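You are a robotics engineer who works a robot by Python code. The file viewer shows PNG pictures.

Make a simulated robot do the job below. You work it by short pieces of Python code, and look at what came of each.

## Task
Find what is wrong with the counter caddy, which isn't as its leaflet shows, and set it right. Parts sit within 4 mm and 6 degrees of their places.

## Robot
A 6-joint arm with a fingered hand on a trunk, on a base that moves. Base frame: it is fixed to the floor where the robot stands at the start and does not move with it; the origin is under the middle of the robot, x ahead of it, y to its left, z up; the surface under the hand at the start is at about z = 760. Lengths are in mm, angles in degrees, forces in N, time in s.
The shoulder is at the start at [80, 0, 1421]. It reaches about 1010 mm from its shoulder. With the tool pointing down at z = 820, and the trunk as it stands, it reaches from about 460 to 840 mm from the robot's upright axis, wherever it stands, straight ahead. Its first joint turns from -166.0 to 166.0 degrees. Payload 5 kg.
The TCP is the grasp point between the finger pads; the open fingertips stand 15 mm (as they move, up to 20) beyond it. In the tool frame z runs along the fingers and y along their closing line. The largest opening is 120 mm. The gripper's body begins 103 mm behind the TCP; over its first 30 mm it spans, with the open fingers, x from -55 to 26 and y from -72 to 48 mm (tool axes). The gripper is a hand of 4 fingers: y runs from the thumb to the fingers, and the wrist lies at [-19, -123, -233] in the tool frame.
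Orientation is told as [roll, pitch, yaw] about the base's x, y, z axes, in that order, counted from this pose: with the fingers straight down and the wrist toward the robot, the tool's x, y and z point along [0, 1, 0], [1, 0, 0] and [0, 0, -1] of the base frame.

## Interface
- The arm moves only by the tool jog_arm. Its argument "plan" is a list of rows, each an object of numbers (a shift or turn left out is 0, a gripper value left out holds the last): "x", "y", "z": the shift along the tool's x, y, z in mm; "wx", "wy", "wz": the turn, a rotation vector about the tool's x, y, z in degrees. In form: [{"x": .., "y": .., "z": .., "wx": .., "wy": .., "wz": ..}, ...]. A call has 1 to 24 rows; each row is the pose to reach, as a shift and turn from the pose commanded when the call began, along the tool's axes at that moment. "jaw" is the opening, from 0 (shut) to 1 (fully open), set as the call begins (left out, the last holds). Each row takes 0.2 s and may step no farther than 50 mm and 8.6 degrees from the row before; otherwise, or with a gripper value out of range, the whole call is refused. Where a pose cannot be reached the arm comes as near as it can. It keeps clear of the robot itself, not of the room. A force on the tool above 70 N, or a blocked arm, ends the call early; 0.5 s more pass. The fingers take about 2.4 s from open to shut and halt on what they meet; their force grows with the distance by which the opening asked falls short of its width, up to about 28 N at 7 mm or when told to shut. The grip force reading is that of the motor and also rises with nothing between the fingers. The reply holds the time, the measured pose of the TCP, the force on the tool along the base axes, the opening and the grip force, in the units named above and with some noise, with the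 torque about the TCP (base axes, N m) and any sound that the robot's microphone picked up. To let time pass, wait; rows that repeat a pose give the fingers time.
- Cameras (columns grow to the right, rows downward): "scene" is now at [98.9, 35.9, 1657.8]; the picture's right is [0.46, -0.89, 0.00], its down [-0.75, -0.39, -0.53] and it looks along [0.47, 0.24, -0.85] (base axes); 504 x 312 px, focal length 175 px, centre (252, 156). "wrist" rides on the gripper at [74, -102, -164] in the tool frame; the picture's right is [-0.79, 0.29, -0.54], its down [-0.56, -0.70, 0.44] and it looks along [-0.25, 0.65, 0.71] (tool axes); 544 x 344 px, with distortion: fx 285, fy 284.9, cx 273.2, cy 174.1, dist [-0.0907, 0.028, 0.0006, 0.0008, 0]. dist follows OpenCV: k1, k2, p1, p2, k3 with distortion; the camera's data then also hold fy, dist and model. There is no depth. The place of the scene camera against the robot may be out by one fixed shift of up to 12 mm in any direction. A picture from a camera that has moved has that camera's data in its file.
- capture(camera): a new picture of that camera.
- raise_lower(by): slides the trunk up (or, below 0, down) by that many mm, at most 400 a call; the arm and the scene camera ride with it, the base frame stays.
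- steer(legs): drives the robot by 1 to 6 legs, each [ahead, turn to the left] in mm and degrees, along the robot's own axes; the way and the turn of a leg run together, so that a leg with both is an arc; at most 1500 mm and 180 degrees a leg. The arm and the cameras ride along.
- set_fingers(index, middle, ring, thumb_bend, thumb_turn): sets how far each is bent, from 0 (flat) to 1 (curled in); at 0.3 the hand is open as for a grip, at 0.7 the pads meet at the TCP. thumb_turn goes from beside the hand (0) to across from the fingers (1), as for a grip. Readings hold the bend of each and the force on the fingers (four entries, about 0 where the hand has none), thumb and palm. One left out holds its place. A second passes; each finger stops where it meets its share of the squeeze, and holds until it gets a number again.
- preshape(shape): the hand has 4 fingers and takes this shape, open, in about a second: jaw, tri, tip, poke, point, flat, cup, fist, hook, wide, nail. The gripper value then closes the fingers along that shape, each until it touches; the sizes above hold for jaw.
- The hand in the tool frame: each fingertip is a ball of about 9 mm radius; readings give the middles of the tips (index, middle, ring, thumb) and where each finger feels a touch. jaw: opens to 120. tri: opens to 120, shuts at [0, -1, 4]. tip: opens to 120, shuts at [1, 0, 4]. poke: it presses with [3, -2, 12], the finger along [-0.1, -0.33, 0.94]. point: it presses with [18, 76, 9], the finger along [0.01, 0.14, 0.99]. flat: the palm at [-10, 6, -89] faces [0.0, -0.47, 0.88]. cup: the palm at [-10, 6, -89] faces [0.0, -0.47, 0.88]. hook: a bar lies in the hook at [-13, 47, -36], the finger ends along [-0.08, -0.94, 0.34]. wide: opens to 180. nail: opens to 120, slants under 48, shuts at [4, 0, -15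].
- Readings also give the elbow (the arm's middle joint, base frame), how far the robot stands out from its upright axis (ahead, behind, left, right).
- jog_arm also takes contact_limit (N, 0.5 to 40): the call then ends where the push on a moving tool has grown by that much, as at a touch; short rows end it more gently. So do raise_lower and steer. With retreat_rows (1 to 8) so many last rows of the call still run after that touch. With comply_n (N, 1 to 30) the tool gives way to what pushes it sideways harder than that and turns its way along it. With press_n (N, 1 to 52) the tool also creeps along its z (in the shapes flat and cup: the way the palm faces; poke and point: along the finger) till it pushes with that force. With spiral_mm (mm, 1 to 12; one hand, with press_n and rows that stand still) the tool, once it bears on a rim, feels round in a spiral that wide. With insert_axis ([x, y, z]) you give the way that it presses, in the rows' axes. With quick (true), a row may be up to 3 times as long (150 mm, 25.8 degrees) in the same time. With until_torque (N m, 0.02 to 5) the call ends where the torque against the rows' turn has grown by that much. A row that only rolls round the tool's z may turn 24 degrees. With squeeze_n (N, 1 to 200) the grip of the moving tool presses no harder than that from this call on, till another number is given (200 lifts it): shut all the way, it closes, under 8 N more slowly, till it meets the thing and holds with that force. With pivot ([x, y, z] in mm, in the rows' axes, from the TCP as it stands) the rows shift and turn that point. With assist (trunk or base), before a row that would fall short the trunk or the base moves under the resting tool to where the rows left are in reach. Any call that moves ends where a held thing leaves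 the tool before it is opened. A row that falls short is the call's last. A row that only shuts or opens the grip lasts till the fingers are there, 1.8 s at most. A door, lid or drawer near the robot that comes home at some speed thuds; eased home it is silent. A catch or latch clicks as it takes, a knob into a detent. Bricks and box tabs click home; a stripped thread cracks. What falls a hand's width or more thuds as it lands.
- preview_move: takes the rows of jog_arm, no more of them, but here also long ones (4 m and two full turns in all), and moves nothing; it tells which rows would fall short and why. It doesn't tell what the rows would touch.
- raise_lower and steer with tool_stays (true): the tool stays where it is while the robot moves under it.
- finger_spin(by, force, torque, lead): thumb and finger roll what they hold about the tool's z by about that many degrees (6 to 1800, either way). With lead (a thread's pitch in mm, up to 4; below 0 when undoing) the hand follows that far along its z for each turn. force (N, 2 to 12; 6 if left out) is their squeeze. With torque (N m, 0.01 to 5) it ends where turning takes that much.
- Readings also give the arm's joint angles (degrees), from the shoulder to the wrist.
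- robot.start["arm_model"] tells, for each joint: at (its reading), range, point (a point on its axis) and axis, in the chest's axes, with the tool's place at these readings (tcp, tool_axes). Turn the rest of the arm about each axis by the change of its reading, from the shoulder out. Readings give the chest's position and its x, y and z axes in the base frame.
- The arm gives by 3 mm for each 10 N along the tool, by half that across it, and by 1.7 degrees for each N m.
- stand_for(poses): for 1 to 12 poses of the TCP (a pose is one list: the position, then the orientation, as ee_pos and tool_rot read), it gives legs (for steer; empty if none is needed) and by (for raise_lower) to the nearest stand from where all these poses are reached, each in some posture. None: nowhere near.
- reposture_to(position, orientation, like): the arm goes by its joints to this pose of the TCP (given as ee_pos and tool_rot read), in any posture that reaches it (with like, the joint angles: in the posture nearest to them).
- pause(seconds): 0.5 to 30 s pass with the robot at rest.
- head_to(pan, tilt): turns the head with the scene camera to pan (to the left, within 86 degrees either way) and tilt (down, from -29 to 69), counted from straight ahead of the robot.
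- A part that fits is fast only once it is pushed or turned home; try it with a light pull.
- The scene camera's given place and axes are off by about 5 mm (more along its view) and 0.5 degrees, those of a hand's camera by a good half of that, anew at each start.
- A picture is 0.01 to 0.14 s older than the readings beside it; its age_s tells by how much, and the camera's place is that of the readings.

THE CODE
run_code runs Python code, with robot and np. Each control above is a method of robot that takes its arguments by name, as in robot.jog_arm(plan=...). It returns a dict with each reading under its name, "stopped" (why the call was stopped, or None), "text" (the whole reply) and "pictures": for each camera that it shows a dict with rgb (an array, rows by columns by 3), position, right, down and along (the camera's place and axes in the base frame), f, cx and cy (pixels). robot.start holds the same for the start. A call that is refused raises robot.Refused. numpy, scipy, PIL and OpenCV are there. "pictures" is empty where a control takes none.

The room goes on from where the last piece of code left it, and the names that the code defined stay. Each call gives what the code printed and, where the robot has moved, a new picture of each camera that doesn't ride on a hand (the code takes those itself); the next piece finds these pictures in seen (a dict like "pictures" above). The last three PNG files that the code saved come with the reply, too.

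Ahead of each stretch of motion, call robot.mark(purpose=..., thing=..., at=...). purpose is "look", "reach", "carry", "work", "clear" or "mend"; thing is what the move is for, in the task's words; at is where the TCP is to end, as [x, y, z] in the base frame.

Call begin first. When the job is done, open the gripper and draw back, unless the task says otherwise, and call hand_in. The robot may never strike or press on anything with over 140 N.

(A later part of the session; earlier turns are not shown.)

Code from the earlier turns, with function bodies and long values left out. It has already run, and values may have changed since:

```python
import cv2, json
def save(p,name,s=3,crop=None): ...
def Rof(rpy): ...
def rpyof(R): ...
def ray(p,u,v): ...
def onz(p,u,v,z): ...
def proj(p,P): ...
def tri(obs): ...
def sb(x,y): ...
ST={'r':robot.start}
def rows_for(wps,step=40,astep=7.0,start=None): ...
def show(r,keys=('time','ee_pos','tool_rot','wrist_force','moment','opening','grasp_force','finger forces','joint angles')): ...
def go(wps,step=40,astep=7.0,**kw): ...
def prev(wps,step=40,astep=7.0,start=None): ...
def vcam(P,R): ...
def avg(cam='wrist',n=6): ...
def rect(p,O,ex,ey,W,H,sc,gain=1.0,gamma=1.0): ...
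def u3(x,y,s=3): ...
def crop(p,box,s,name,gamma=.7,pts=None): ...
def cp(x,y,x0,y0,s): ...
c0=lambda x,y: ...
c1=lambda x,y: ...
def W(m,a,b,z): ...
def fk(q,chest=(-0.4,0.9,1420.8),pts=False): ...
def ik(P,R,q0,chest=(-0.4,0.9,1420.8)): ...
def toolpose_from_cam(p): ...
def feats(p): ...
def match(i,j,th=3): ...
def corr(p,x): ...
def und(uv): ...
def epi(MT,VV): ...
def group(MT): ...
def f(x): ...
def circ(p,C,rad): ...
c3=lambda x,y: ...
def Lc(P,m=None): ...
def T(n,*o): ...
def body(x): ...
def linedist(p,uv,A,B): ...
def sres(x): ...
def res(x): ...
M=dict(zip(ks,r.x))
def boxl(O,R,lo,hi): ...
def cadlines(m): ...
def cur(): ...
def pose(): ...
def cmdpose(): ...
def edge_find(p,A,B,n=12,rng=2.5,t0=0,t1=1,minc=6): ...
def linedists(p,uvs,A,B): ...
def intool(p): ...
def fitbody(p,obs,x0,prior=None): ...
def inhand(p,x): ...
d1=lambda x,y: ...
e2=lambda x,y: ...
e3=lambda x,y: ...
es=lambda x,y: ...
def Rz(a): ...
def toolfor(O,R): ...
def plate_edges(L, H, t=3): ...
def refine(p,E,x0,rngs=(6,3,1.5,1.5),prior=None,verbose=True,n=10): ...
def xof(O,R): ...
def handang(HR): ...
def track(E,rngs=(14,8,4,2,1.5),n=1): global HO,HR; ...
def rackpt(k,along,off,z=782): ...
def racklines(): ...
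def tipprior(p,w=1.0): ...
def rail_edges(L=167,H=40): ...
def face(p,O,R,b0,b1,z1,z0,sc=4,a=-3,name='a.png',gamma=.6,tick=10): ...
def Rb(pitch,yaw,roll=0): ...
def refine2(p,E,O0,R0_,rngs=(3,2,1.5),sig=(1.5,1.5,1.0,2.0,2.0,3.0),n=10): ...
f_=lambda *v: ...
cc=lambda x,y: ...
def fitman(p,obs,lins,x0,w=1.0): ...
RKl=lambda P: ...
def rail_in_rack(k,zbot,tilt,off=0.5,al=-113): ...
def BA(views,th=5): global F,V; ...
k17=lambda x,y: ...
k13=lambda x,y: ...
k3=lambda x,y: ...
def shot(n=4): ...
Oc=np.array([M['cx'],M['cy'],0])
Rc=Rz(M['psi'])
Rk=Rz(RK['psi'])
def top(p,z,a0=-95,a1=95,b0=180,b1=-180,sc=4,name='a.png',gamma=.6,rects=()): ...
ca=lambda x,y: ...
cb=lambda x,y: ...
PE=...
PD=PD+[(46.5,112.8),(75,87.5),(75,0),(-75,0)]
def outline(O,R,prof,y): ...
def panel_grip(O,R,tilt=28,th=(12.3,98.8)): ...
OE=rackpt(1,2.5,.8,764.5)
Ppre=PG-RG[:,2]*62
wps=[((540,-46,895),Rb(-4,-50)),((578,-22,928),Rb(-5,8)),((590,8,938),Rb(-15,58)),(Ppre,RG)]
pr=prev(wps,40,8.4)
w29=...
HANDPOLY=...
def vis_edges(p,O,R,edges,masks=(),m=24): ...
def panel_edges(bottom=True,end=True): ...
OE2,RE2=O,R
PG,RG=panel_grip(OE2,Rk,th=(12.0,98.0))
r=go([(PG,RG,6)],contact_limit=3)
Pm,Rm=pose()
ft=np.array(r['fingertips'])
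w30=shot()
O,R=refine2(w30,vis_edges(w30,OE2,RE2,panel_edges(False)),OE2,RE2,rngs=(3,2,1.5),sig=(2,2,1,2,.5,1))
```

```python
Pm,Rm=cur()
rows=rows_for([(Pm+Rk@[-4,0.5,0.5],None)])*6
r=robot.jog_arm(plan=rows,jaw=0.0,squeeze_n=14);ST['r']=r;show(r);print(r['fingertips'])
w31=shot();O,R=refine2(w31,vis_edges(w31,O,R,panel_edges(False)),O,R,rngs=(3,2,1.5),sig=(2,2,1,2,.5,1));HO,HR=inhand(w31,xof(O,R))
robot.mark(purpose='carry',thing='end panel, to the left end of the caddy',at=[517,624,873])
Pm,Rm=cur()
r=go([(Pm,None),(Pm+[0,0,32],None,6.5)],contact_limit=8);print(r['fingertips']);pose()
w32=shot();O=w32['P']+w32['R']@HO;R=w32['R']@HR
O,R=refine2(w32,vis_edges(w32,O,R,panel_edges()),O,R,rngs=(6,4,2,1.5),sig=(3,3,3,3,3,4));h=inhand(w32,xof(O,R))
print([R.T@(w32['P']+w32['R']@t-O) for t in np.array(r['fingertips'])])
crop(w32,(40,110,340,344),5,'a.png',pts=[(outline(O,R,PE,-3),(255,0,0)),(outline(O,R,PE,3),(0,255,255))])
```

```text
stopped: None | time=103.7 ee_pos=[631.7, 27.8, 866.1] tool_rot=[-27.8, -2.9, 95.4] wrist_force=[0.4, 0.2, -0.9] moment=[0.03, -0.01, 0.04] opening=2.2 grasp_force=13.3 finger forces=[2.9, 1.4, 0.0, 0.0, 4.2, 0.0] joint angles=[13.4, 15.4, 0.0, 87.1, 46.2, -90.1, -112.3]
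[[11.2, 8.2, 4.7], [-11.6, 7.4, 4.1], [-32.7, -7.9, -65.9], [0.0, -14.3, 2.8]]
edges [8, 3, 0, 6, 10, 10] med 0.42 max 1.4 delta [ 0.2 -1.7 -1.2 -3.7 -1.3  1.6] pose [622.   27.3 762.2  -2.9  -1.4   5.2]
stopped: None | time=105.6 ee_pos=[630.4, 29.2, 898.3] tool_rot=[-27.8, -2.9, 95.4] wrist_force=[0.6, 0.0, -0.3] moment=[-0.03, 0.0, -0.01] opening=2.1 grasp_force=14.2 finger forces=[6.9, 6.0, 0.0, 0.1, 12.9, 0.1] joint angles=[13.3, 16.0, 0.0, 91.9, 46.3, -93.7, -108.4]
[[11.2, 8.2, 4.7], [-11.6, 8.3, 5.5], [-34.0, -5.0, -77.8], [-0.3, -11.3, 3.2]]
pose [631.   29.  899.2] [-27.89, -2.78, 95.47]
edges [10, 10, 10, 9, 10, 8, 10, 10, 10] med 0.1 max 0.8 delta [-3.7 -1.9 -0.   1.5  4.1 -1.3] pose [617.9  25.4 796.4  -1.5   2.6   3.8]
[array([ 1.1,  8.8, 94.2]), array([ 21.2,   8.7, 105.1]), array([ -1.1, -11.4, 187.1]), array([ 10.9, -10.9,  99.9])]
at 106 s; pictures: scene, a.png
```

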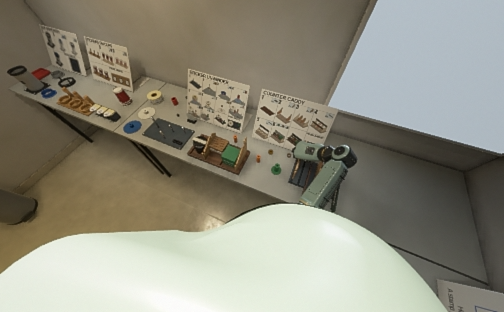

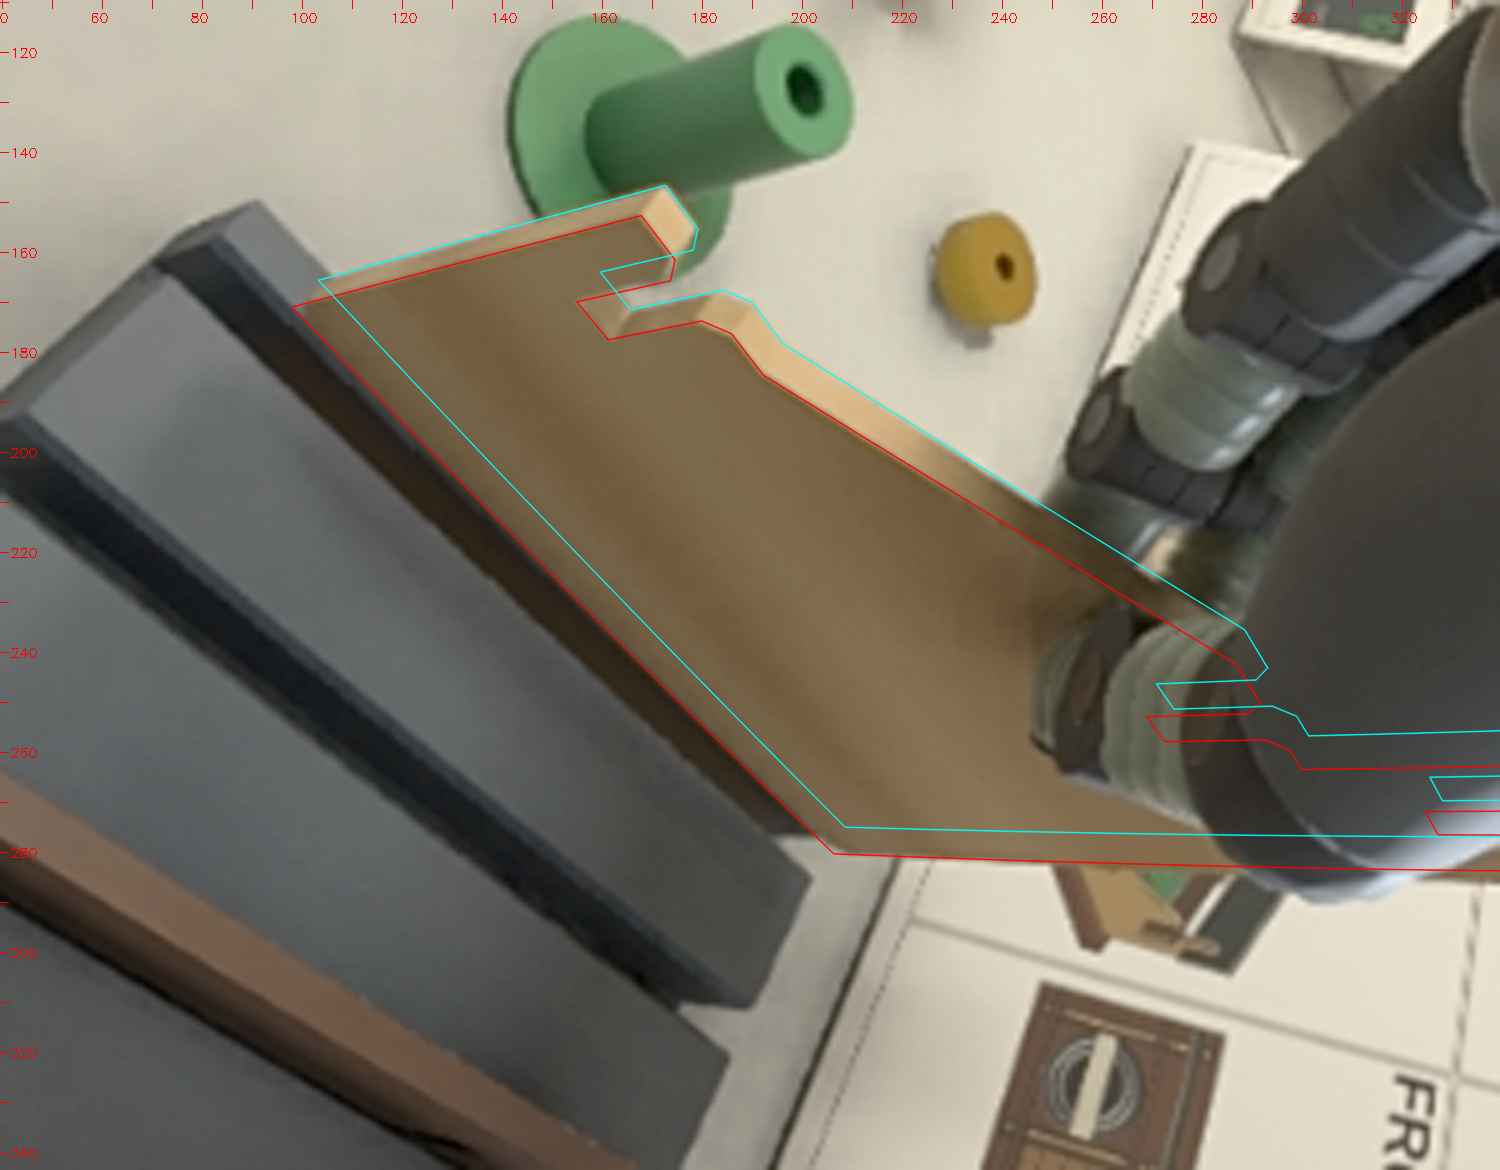

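```python
HO,HR=h
Pm,Rm=cur()
tf=lambda O,R=Rc:toolfor(O,R)
wps=[(*tf((603,45,850),Rk),30),tf((530,190,900)),tf(W(M,-50,-150,908)),tf(W(M,-45,80,908)),tf(W(M,-15,143,897)),(*tf(W(M,0,152,876)),15)]
print(len(rows_for(wps,44,7)))
pr=prev(wps,44,7)
if 'every row is in reach' in pr:
    go(wps,44,7);pose();w33=shot();O=w33['P']+w33['R']@HO;R=w33['R']@HR
    O,R=refine2(w33,vis_edges(w33,O,R,panel_edges()),O,R,rngs=(6,4,2,1.5),sig=(3,3,3,3,3,4));h=inhand(w33,xof(O,R));print(Lc(O))
    def groovelines():
        L=[]
        for b in(149.5,49.8,-49.8,-149.5):
            c=[W(M,-75.3,b-4.65,783),W(M,75.3,b-4.65,783),W(M,75.3,b+4.65,783),W(M,-75.3,b+4.65,783)];L+=[np.linspace(c[i],c[(i+1)%4],12) for i in range(4)]
        return L+boxl(Oc,Rc,(-81.5,-169.4,762),(81.5,169.4,783))
    crop(w33,(0,0,544,344),3,'a.png',pts=[(outline(O,R,PE,-3),(255,0,0))]+[(l,(0,255,255)) for l in groovelines()])
```

```text
20
every row is in reach
fingertips at the last pose, as now bent (base frame): [[509.0, 635.0, 970.0], [528.0, 636.0, 981.0], [506.0, 615.0, 1063.0], [519.0, 616.0, 976.0]]
stopped: None | time=110.1 ee_pos=[516.9, 627.0, 979.5] tool_rot=[-30.5, -4.4, 95.2] wrist_force=[0.4, 1.2, 0.0] moment=[0.0, 0.05, 0.01] opening=1.5 grasp_force=13.9 finger forces=[7.1, 6.5, 0.0, 0.1, 13.8, 0.0] joint angles=[-54.0, 33.7, 0.0, 75.5, 8.3, -59.6, -51.4]
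pose [516.8 627.  978. ] [-30.61, -4.35, 95.27]
edges [10, 9, 10, 10, 9, 10, 9, 10, 8, 10] med 0.23 max 1.0 delta [ 1.3 -1.4 -0.5 -0.5 -1.  -0.4] pose [509.7 625.4 874.1  -0.4  -1.1   3.1]
[  3.2 151.  874.1]
code7:15: RuntimeWarning: invalid value encountered in cast
  cv2.polylines(im,[(q*16).astype(np.int32)],False,col,1,cv2.LINE_AA,4)
at 110 s; pictures: scene, a.png
```

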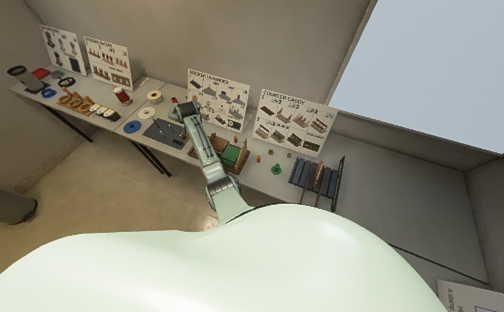

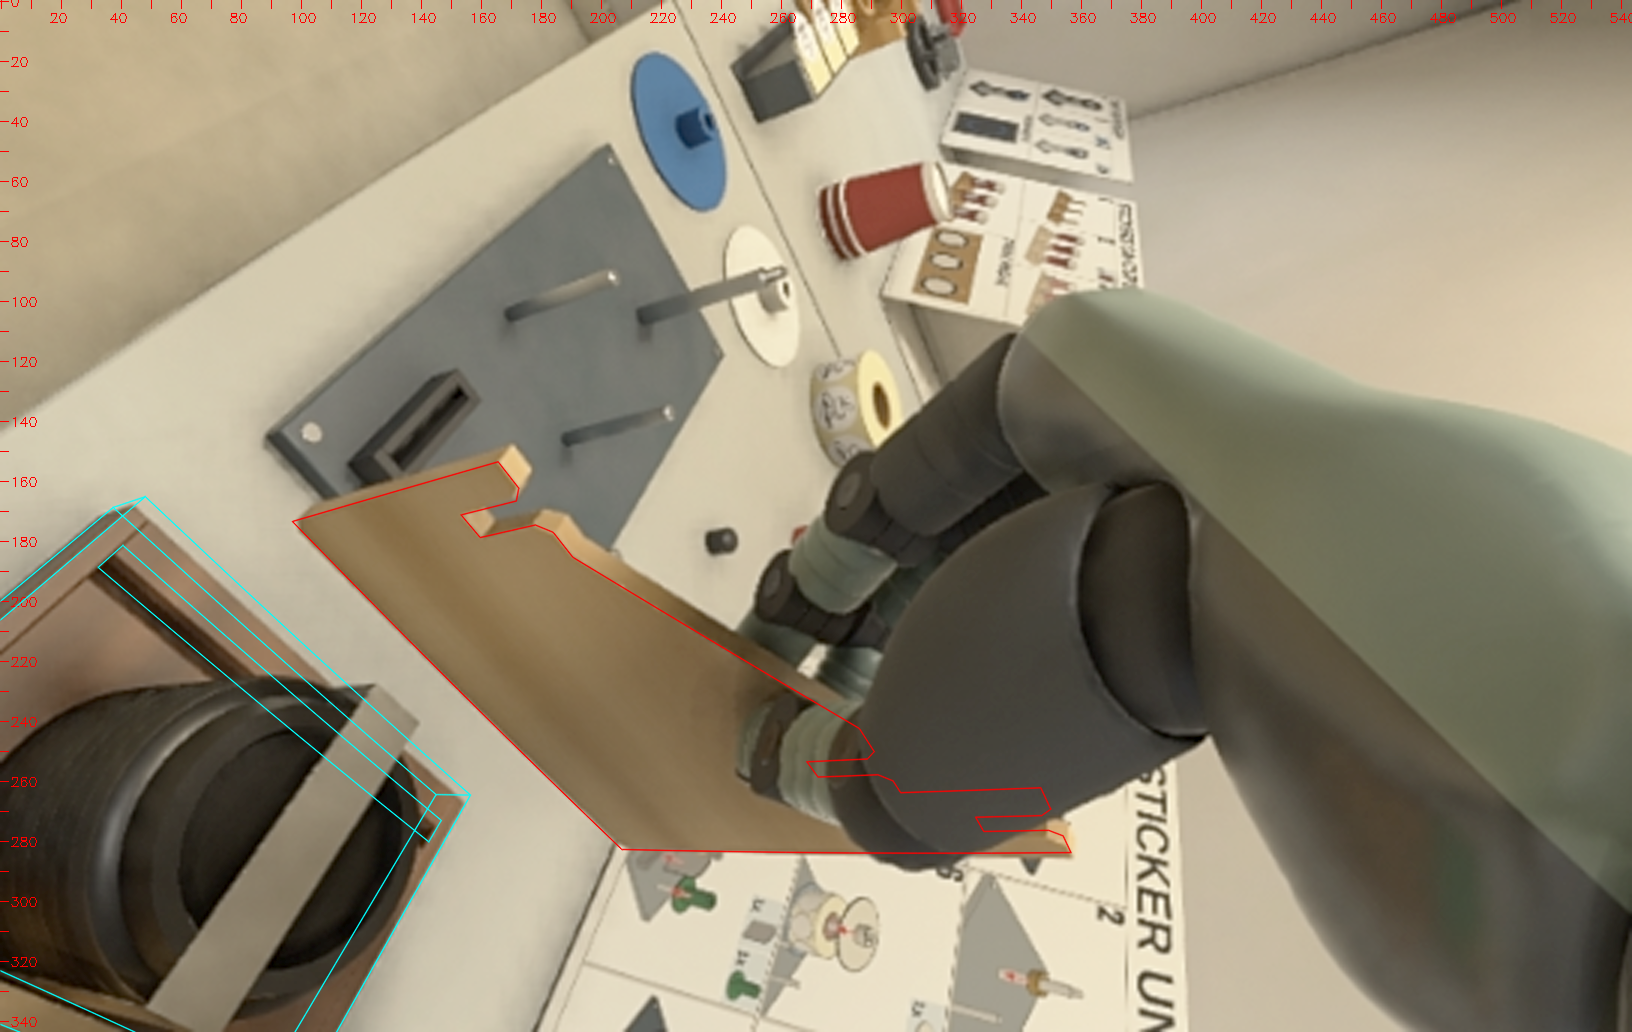

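```python
crop(w33,(0,150,180,344),7,'a.png',gamma=.55)
```

```text
at 110 s; pictures: a.png
```

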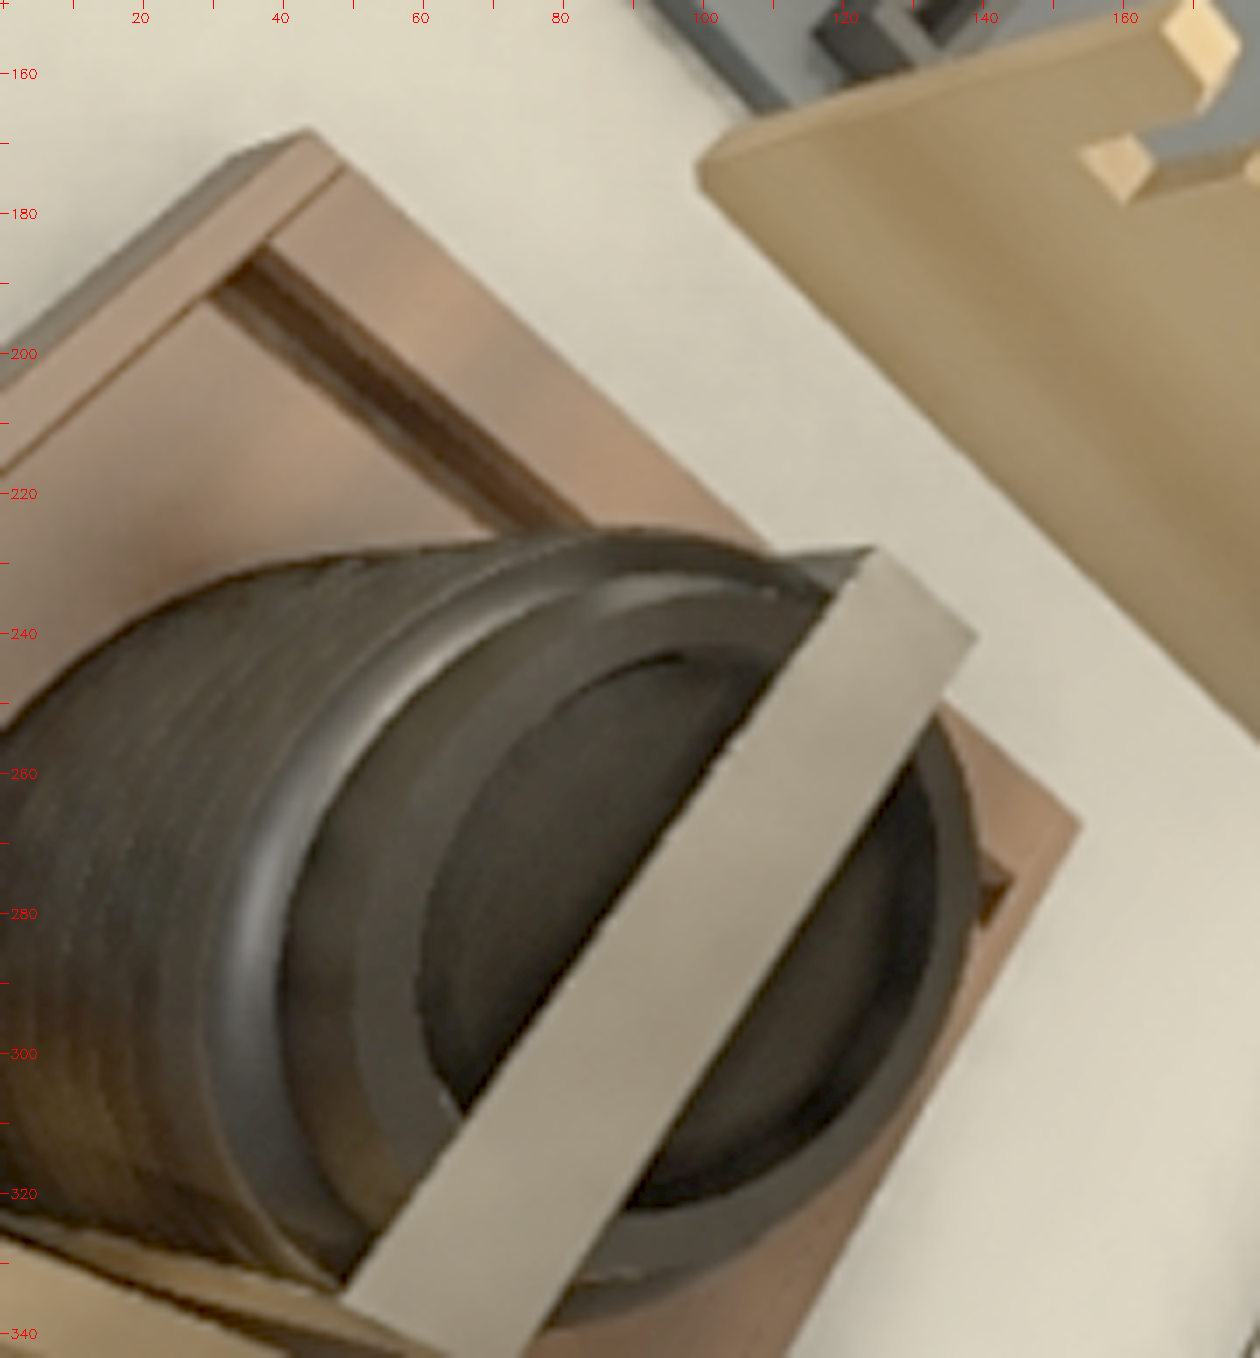

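```python
ca=lambda x,y:cp(x,y,0,150,7)
for z in(783,781):
  print(z)
  for n,xy in dict(gFL=(266,241),gFR=(204,293),gBL=(1016,878),gBR=(985,929),baseFL=(311,126),baseBL=(1083,825),gL=(600,526),gR=(502,534)).items(): print(' ',n,Lc(onz(w33,*ca(*xy),z)))
print('band',Lc(onz(w33,*ca(878,546),864.6)),Lc(onz(w33,*ca(979,636),864.6)),Lc(onz(w33,*ca(341,1298),864.6)))
print('tips',[R.T@(w33['P']+w33['R']@t-O) for t in np.array(ST['r']['fingertips'])])
```

```text
783
  gFL [-75.2 150.8 783. ]
  gFR [-75.5 141.2 783. ]
  gBL [ 74.4 150.9 783. ]
  gBR [ 74.2 141.5 783. ]
  baseFL [-82.1 165.3 783. ]
  baseBL [ 81.  165.1 783. ]
  gL [-18.  151.2 783. ]
  gR [-27.8 141.9 783. ]
781
  gFL [-74.8 151.5 781. ]
  gFR [-75.1 142.  781. ]
  gBL [ 75.8 151.7 781. ]
  gBR [ 75.6 142.2 781. ]
  baseFL [-81.7 166.2 781. ]
  baseBL [ 82.4 165.9 781. ]
  gL [-17.2 152.  781. ]
  gR [-27.  142.6 781. ]
band [-23.9 137.7 864.6] [ -6.3 138.  864.6] [-23.7  54.1 864.6]
tips [array([ 0.6,  8.3, 94.4]), array([ 20.5,   8.6, 106. ]), array([  0.8, -11.7, 187.5]), array([ 10.4, -10.9, 100.5])]
at 110 s; pictures: none, as the robot has not moved
```

```python
HO,HR=h
go([(*tf(W(M,-0.5,149,862)),12),(*tf(W(M,-0.5,147.5,812)),14),(*tf(W(M,-0.5,147,796)),8)],astep=2);pose();w34=shot()
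O=w34['P']+w34['R']@HO;R=w34['R']@HR
crop(w34,(40,110,380,344),4,'a.png',gamma=.55,pts=[(outline(O,R,PE,-3),(255,0,0))])
crop(w34,(50,130,210,240),9,'b.png',gamma=.55)
```

```text
stopped: None | time=112.3 ee_pos=[514.8, 622.4, 899.8] tool_rot=[-29.3, -4.5, 95.6] wrist_force=[0.3, -1.3, -0.3] moment=[-0.03, -0.02, 0.0] opening=1.5 grasp_force=14.0 finger forces=[7.1, 6.3, 0.1, 0.0, 13.5, 0.0] joint angles=[-53.5, 32.0, 0.0, 65.5, 11.3, -48.8, -54.7]
pose [514.3 622.2 900.5] [-29.38, -4.49, 95.7]
at 112 s; pictures: scene, a.png, b.png
```

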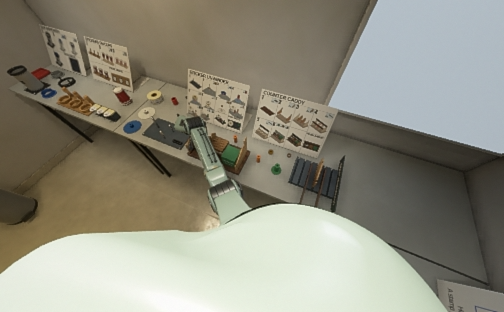

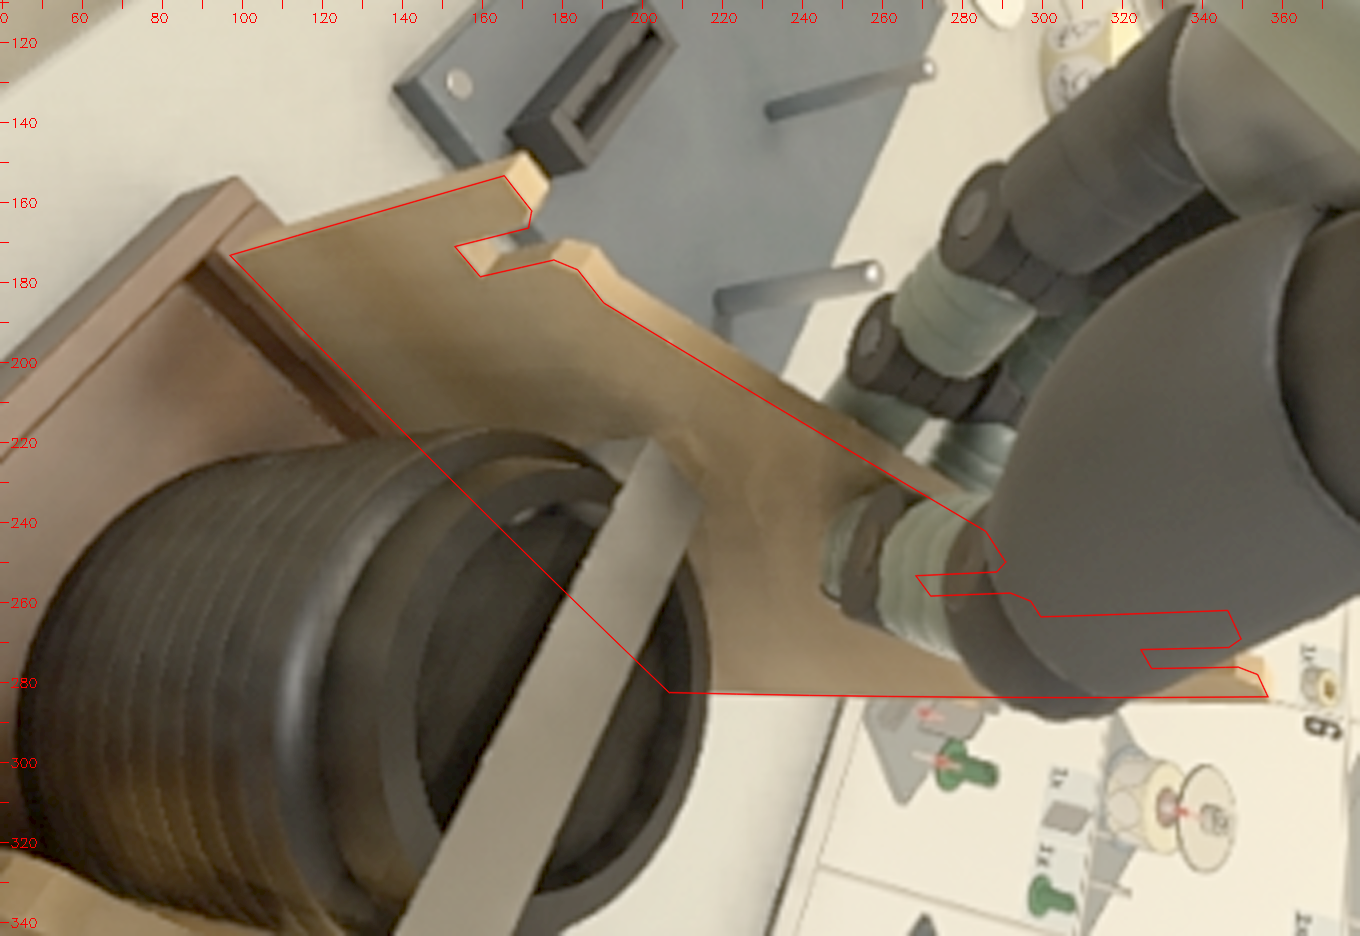

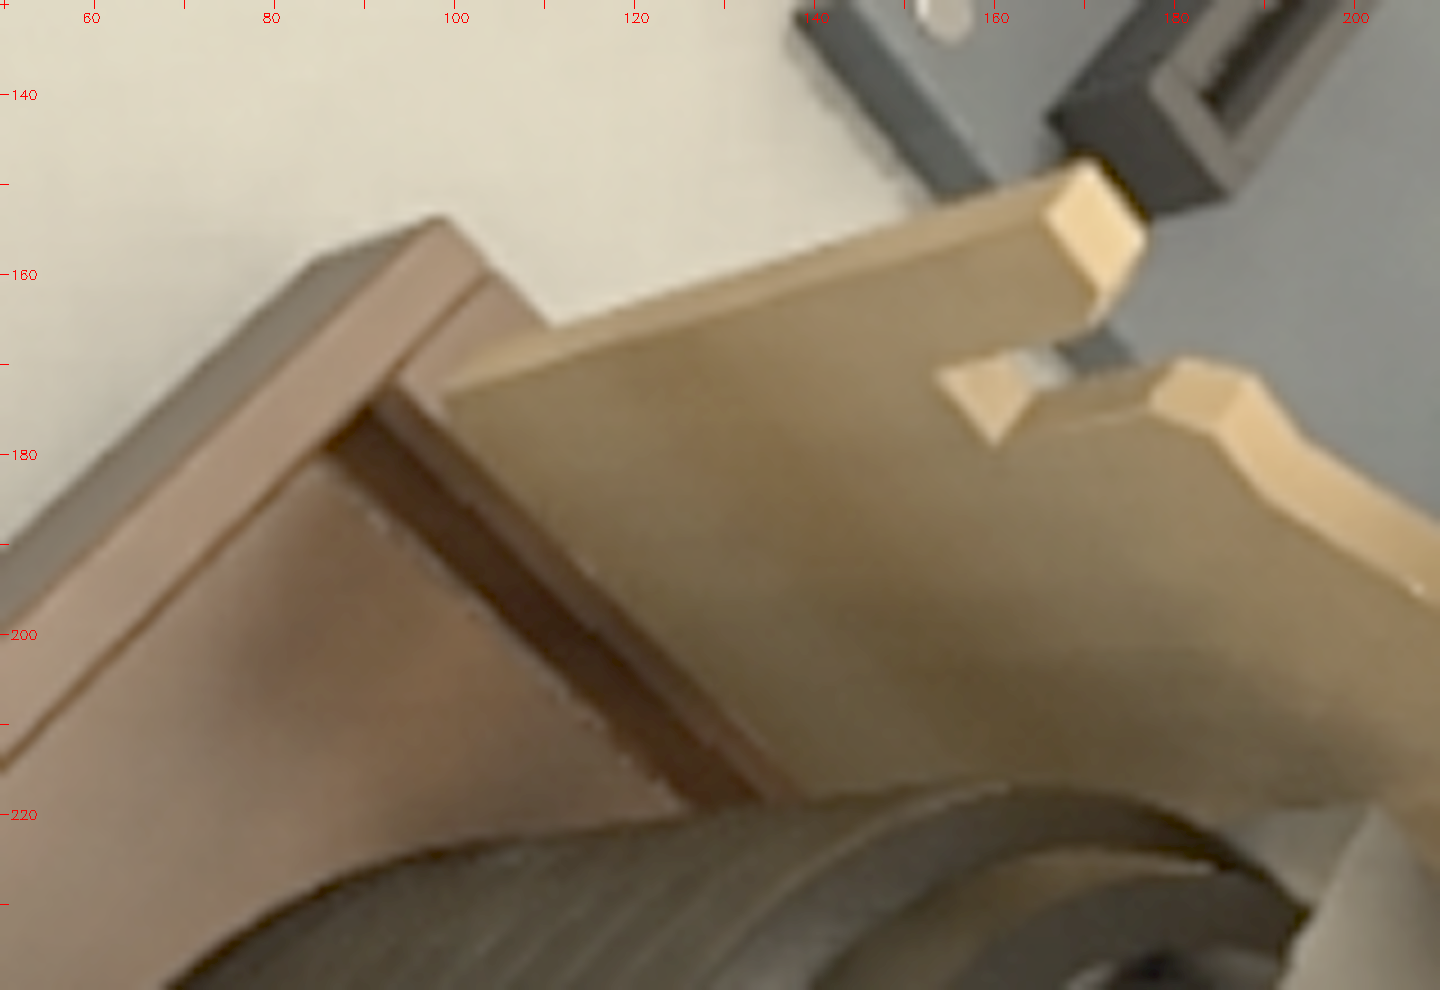

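```python
lidmask=[(40,260),(90,220),(165,212),(205,215),(220,235),(222,300),(200,344),(40,344)]
O,R=refine2(w34,vis_edges(w34,O,R,panel_edges(),[lidmask]),O,R,rngs=(2,1.5),sig=(1,1,1,1,1,1));h=inhand(w34,xof(O,R))
print('bottom corners',Lc(O+R@[-75,0,0]),Lc(O+R@[75,0,0]))
ca=lambda x,y:cp(x,y,50,130,9)
for n,xy in dict(gFL=(387,372),gFR=(307,458),baseFL=(442,213),gR=(680,808),gL=(790,780)).items(): print(' ',n,Lc(onz(w34,*ca(*xy),783)))
print('band',Lc(onz(w34,*ca(1378,803),864.6)))
```

```text
edges [10, 10, 10, 9, 10, 10, 5, 10, 10] med 0.11 max 0.8 delta [ 0.1 -0.6 -0.8 -0.9  0.2 -0. ] pose [505.1 620.  796.   -1.1   0.4   3.5]
bottom corners [-76.7 146.  796.5] [ 73.3 145.7 795.5]
  gFL [-76.5 150.1 783. ]
  gFR [-76.2 139.7 783. ]
  baseFL [-82.9 164.3 783. ]
  gR [-30.8 140.4 783. ]
  gL [-23.6 150.  783. ]
band [-24.3 137.5 864.6]
at 112 s; pictures: none, as the robot has not moved
```

```python
HO,HR=h
r=go([(*tf(W(M,-0.8,145.2,789)),3.5),(*tf(W(M,-0.8,145.2,765)),3)],astep=1,contact_limit=5);pose();w35=shot();print(r.get('touch'))
O=w35['P']+w35['R']@HO;R=w35['R']@HR;print(Lc(O))
crop(w35,(40,110,380,344),4,'a.png',gamma=.55,pts=[(outline(O,R,PE,-3),(255,0,0))])
```

```text
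stopped: None | time=114.8 ee_pos=[516.1, 619.9, 871.4] tool_rot=[-30.1, -5.8, 96.0] wrist_force=[1.5, 0.3, 3.6] moment=[0.01, 0.02, -0.03] opening=1.6 grasp_force=14.4 finger forces=[8.4, 6.2, 0.1, 0.0, 14.9, 0.1] joint angles=[-52.9, 31.0, 0.0, 61.7, 14.1, -43.0, -57.9]
pose [514.9 618.5 871.9] [-30.01, -5.84, 96.04]
[[12.0, 1.2, 5.0], [-11.0, 0.9, 4.4], None, [0.7, -5.9, 3.2]]
[ -0.3 144.6 767.3]
at 115 s; pictures: scene, a.png
```

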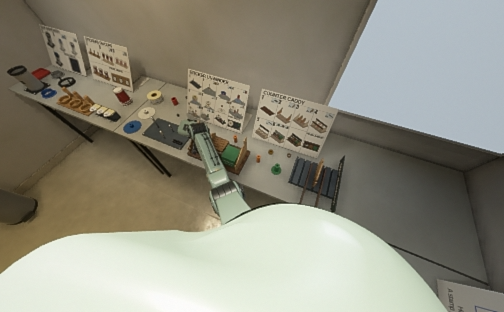

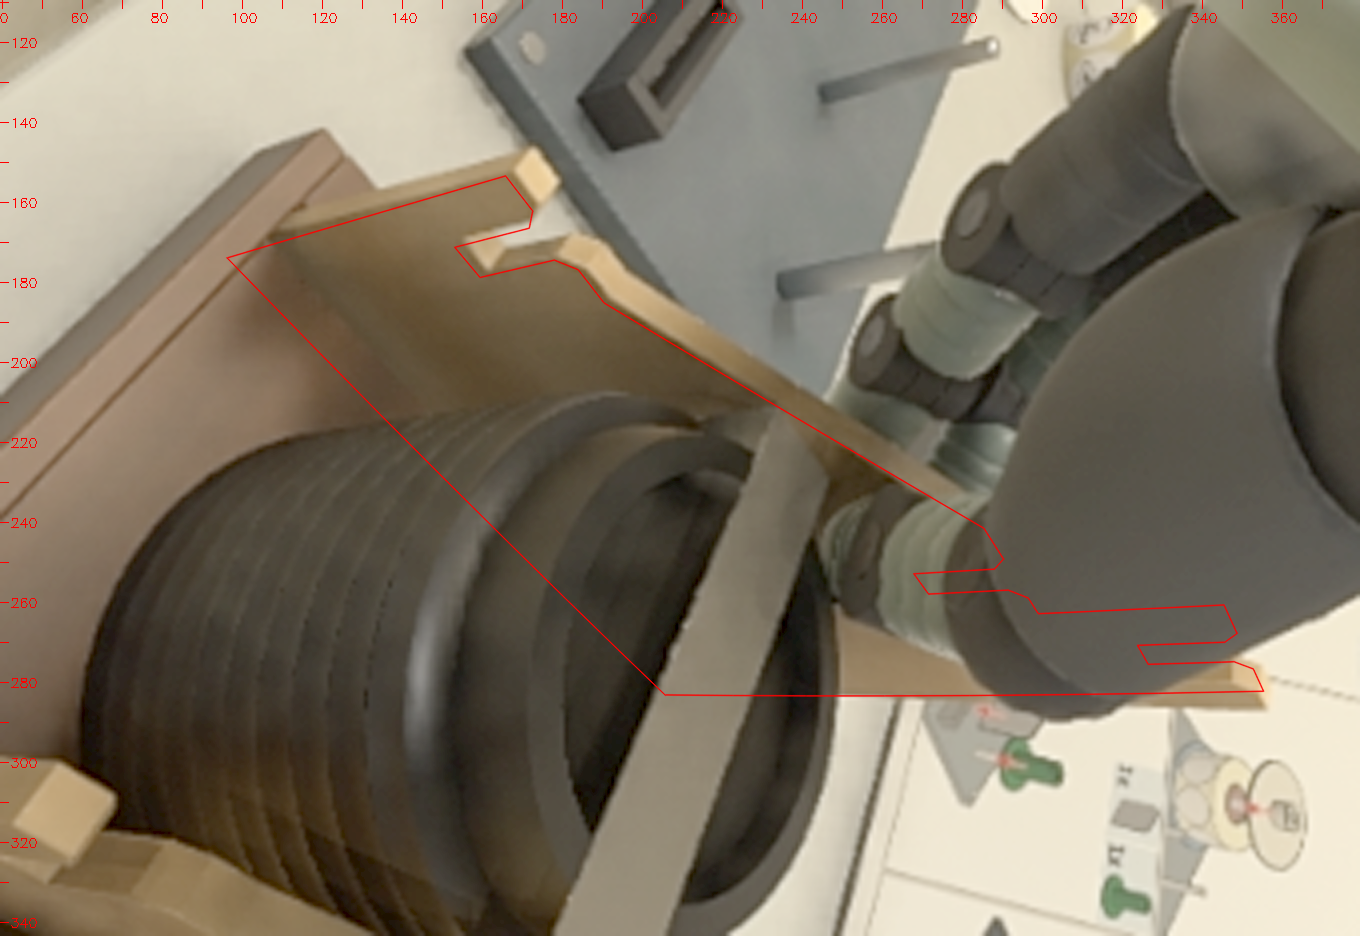

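```python
lidmask=[(55,260),(110,212),(190,203),(238,207),(252,235),(252,300),(230,344),(55,344)]
O,R=refine2(w35,vis_edges(w35,O+[0,0,2],R,panel_edges(False),[lidmask]),O+[0,0,2],R,rngs=(4,2,1.5),sig=(2,2,2,2,2,2))
print('bottom corners',Lc(O+R@[-75,0,0]),Lc(O+R@[75,0,0]),'tab top',Lc(O+R@[-75,0,72]))
ca=lambda x,y:cp(x,y,40,110,4)
def onb(p,uv,b):
    o,d=ray(p,*uv);n=Rc[:,1];t=(b-(o-Oc)@n)/(d@n);return Lc(o+t*d)
def ona(p,uv,a):
    o,d=ray(p,*uv);n=Rc[:,0];t=(a-(o-Oc)@n)/(d@n);return Lc(o+t*d)
print('divider tab corners',ona(w35,ca(63,759),-75.5),ona(w35,ca(14,822),-75.5),'end tab',ona(w35,ca(534,146),-75.5),ona(w35,ca(515,172),-75.5),'base FL',Lc(onz(w35,*ca(326,127),783)))
```

```text
edges [10, 8, 10, 10, 10, 10] med 0.1 max 0.7 delta [-1.5  1.  -0.2  1.3  0.8 -0.2] pose [505.  619.7 769.1   1.6   0.6   3.6]
bottom corners [-76.8 145.6 769.9] [ 73.2 145.5 768.3] tab top [-76.  143.7 841.9]
divider tab corners [-75.5  49.  841.3] [-75.5  42.9 841.1] end tab [-75.5 148.1 840.5] [-75.5 141.2 841. ] base FL [-83.7 164.6 783. ]
at 115 s; pictures: none, as the robot has not moved
```

```python
Pm,Rm=cur();robot.mark(purpose='clear',thing='end panel',at=(Pm-Rm[:,2]*70).round().tolist())
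rows=rows_for([(Pm+[0,0,1.5],None),(Pm+[0,0,2],None),(Pm+[0,0,2],None),(Pm-Rm[:,2]*12,None),(Pm-Rm[:,2]*36,None),(Pm-Rm[:,2]*70,None)])
r=robot.jog_arm(plan=rows,jaw=0.17);ST['r']=r;show(r);w36=shot()
O,R=refine2(w36,vis_edges(w36,O,R,panel_edges(False)[:4]+panel_edges(False)[5:]),O,R,rngs=(4,2,1.5),sig=(2,2,2,2,2,2));print(Lc(O))
crop(w36,(0,0,544,344),3,'b.png',pts=[(outline(O,R,PE,-3),(255,0,0))])
OD=rackpt(4,1.5,.5,764);PG,RG=panel_grip(OD,Rk,th=(11,99));Ppre=PG-RG[:,2]*55
robot.mark(purpose='reach',thing='divider in the rack',at=PG.round().tolist())
wps=[((490,480,950),RG),((520,300,950),RG),((585,40,935),RG),((605,-62,928),RG),(Ppre,RG,15)]
print(len(rows_for(wps,46,8)))
pr=prev(wps,46,8)
if 'every row is in reach' in pr:
    go(wps,46,8,jaw=0.3);pose();w37=shot()
    O,R=refine2(w37,vis_edges(w37,OD,Rk,panel_edges(False,False)),OD,Rk,rngs=(4,2,1.5),sig=(2,2,1,2,.5,1));print(RKl(O));OD2,RD2=O,R
    crop(w37,(0,0,544,344),3,'a.png',pts=[(outline(O,R,PD,-3),(255,0,0))])
```

```text
stopped: None | time=116.5 ee_pos=[479.9, 611.1, 929.0] tool_rot=[-30.0, -5.8, 96.1] wrist_force=[-0.1, 0.7, 0.0] moment=[-0.05, 0.04, -0.01] opening=20.7 grasp_force=0.0 finger forces=[0.1, 0.0, 0.0, 0.0, 0.1, 0.0] joint angles=[-55.4, 26.8, 0.0, 78.6, 9.4, -55.0, -51.4]
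edges [10, 7, 9, 0, 10, 2] med 0.09 max 0.8 delta [ 0.4 -1.6 -1.3 -0.  -1.3 -1. ] pose [505.4 618.1 767.7   1.5  -0.6   2.5]
[ -1.5 143.9 767.7]
19
every row is in reach
fingertips at the last pose, as now bent (base frame): [[603.0, -72.0, 906.0], [622.0, -71.0, 916.0], [611.0, -102.0, 988.0], [615.0, -110.0, 911.0]]
stopped: None | time=121.4 ee_pos=[613.1, -88.9, 915.0] tool_rot=[-28.3, -2.8, 95.1] wrist_force=[-1.6, 0.4, 0.9] moment=[0.01, -0.02, -0.02] opening=35.2 grasp_force=0.1 finger forces=[0.1, 0.1, 0.0, 0.0, 0.0, 0.1] joint angles=[27.0, 19.5, 0.0, 89.3, 49.5, -103.4, -116.5]
pose [612.6 -89.6 914.7] [-28.23, -2.65, 95.01]
edges [10, 10, 10, 10, 10, 10, 6] med 0.13 max 0.4 delta [-0.6  0.  -0.7  0.4 -0.2 -0.3] pose [629.4 -85.  763.3   0.4  -0.2   3.5]
[  0.9 114.8 763.3]
at 121 s; pictures: scene, b.png, a.png
```

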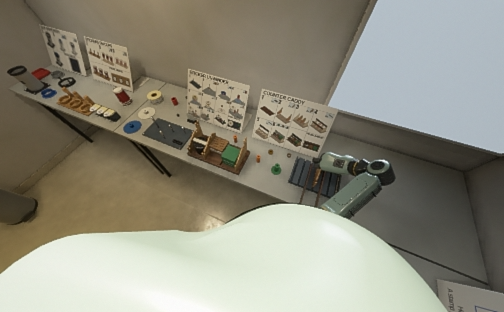

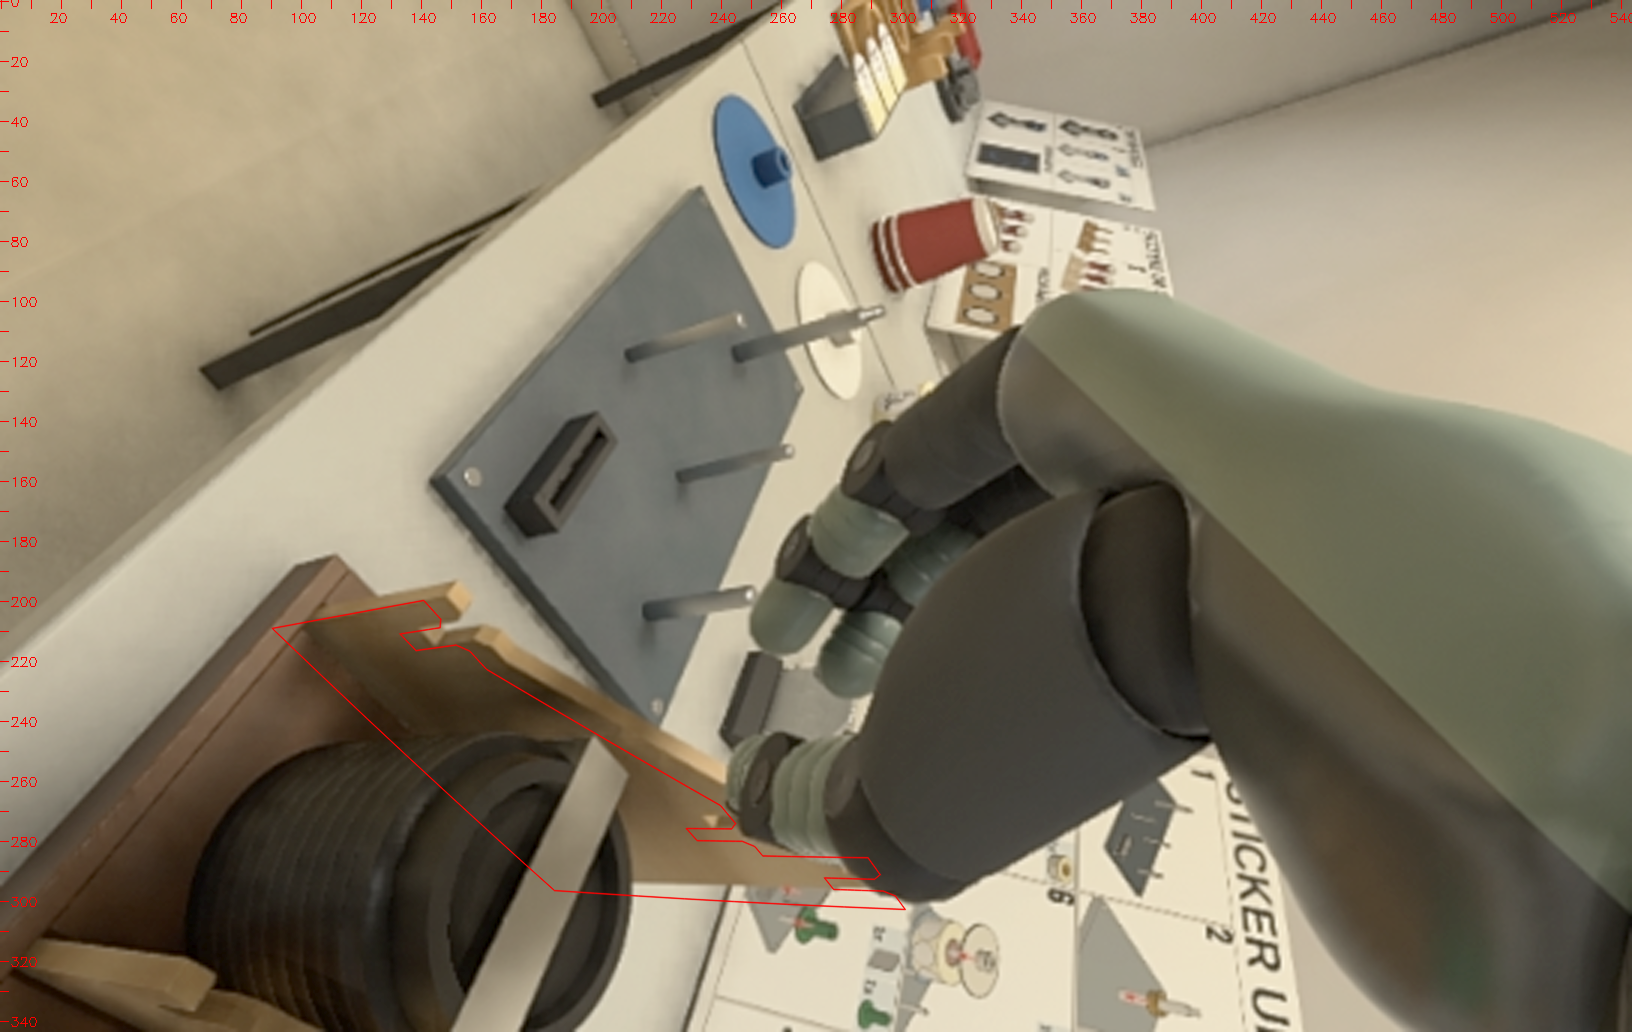

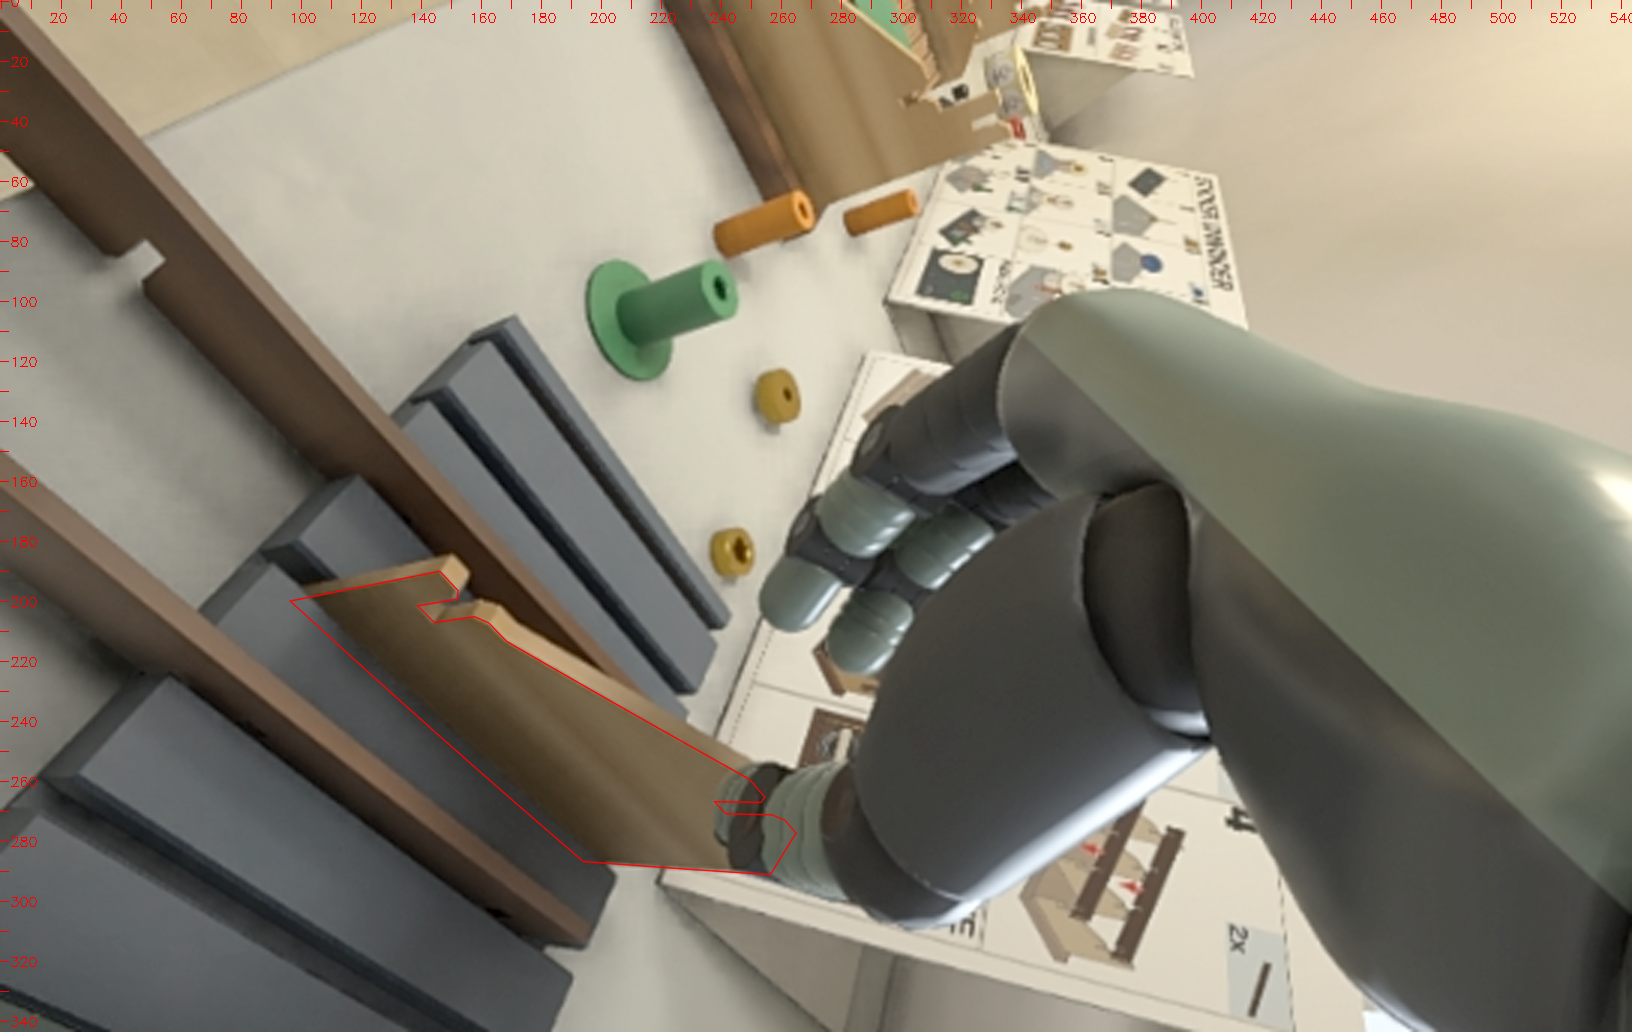

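```python
Pc,Rcm=cmdpose();Pm,Rm=cur();print('cmd-actual',Pc-Pm)
PG,RG=panel_grip(OD2,Rk,th=(11.5,99.5));PG2=PG-(Pc-Pm)*0.7;print(PG)
r=go([(PG2-RG[:,2]*20,RG,16),(PG2,RG,10)]);Pm,Rm=pose();print(r.get('touch'))
ft=np.array(r['fingertips'])
w38=shot();O,R=refine2(w38,vis_edges(w38,OD2,RD2,panel_edges(False,False)),OD2,RD2,rngs=(3,2,1.5),sig=(2,2,1,2,.5,1));print([R.T@(w38['P']+w38['R']@t-O) for t in ft])
crop(w38,(0,0,544,344),3,'a.png',pts=[(outline(O,R,PD,-3),(255,0,0))])
crop(w36,(70,170,310,330),6,'b.png')
```

```text
cmd-actual [-0.8 -1.  -0.2]
[638.9 -84.5 866.5]
stopped: None | time=122.8 ee_pos=[639.7, -84.2, 866.7] tool_rot=[-28.1, -2.8, 95.1] wrist_force=[-0.3, 0.2, 0.7] moment=[0.0, -0.05, -0.01] opening=35.2 grasp_force=0.2 finger forces=[0.0, 0.1, 0.1, 0.0, 0.0, 0.0] joint angles=[25.2, 21.8, 0.0, 77.7, 48.0, -96.1, -122.3]
pose [639.1 -85.5 867.6] [-28.04, -2.76, 95.08]
None
edges [10, 10, 8, 9, 10, 10, 10] med 0.05 max 0.5 delta [-0.2 -0.6  0.4 -0.1  0.1 -0. ] pose [629.2 -85.5 763.7   0.4  -0.1   3.4]
[array([ 1.7, 27.7, 96.3]), array([ 21.6,  27.2, 106.7]), array([  9. , -11.9, 176.9]), array([ 12.7, -28.1,  99.2])]
at 123 s; pictures: scene, a.png, b.png
```

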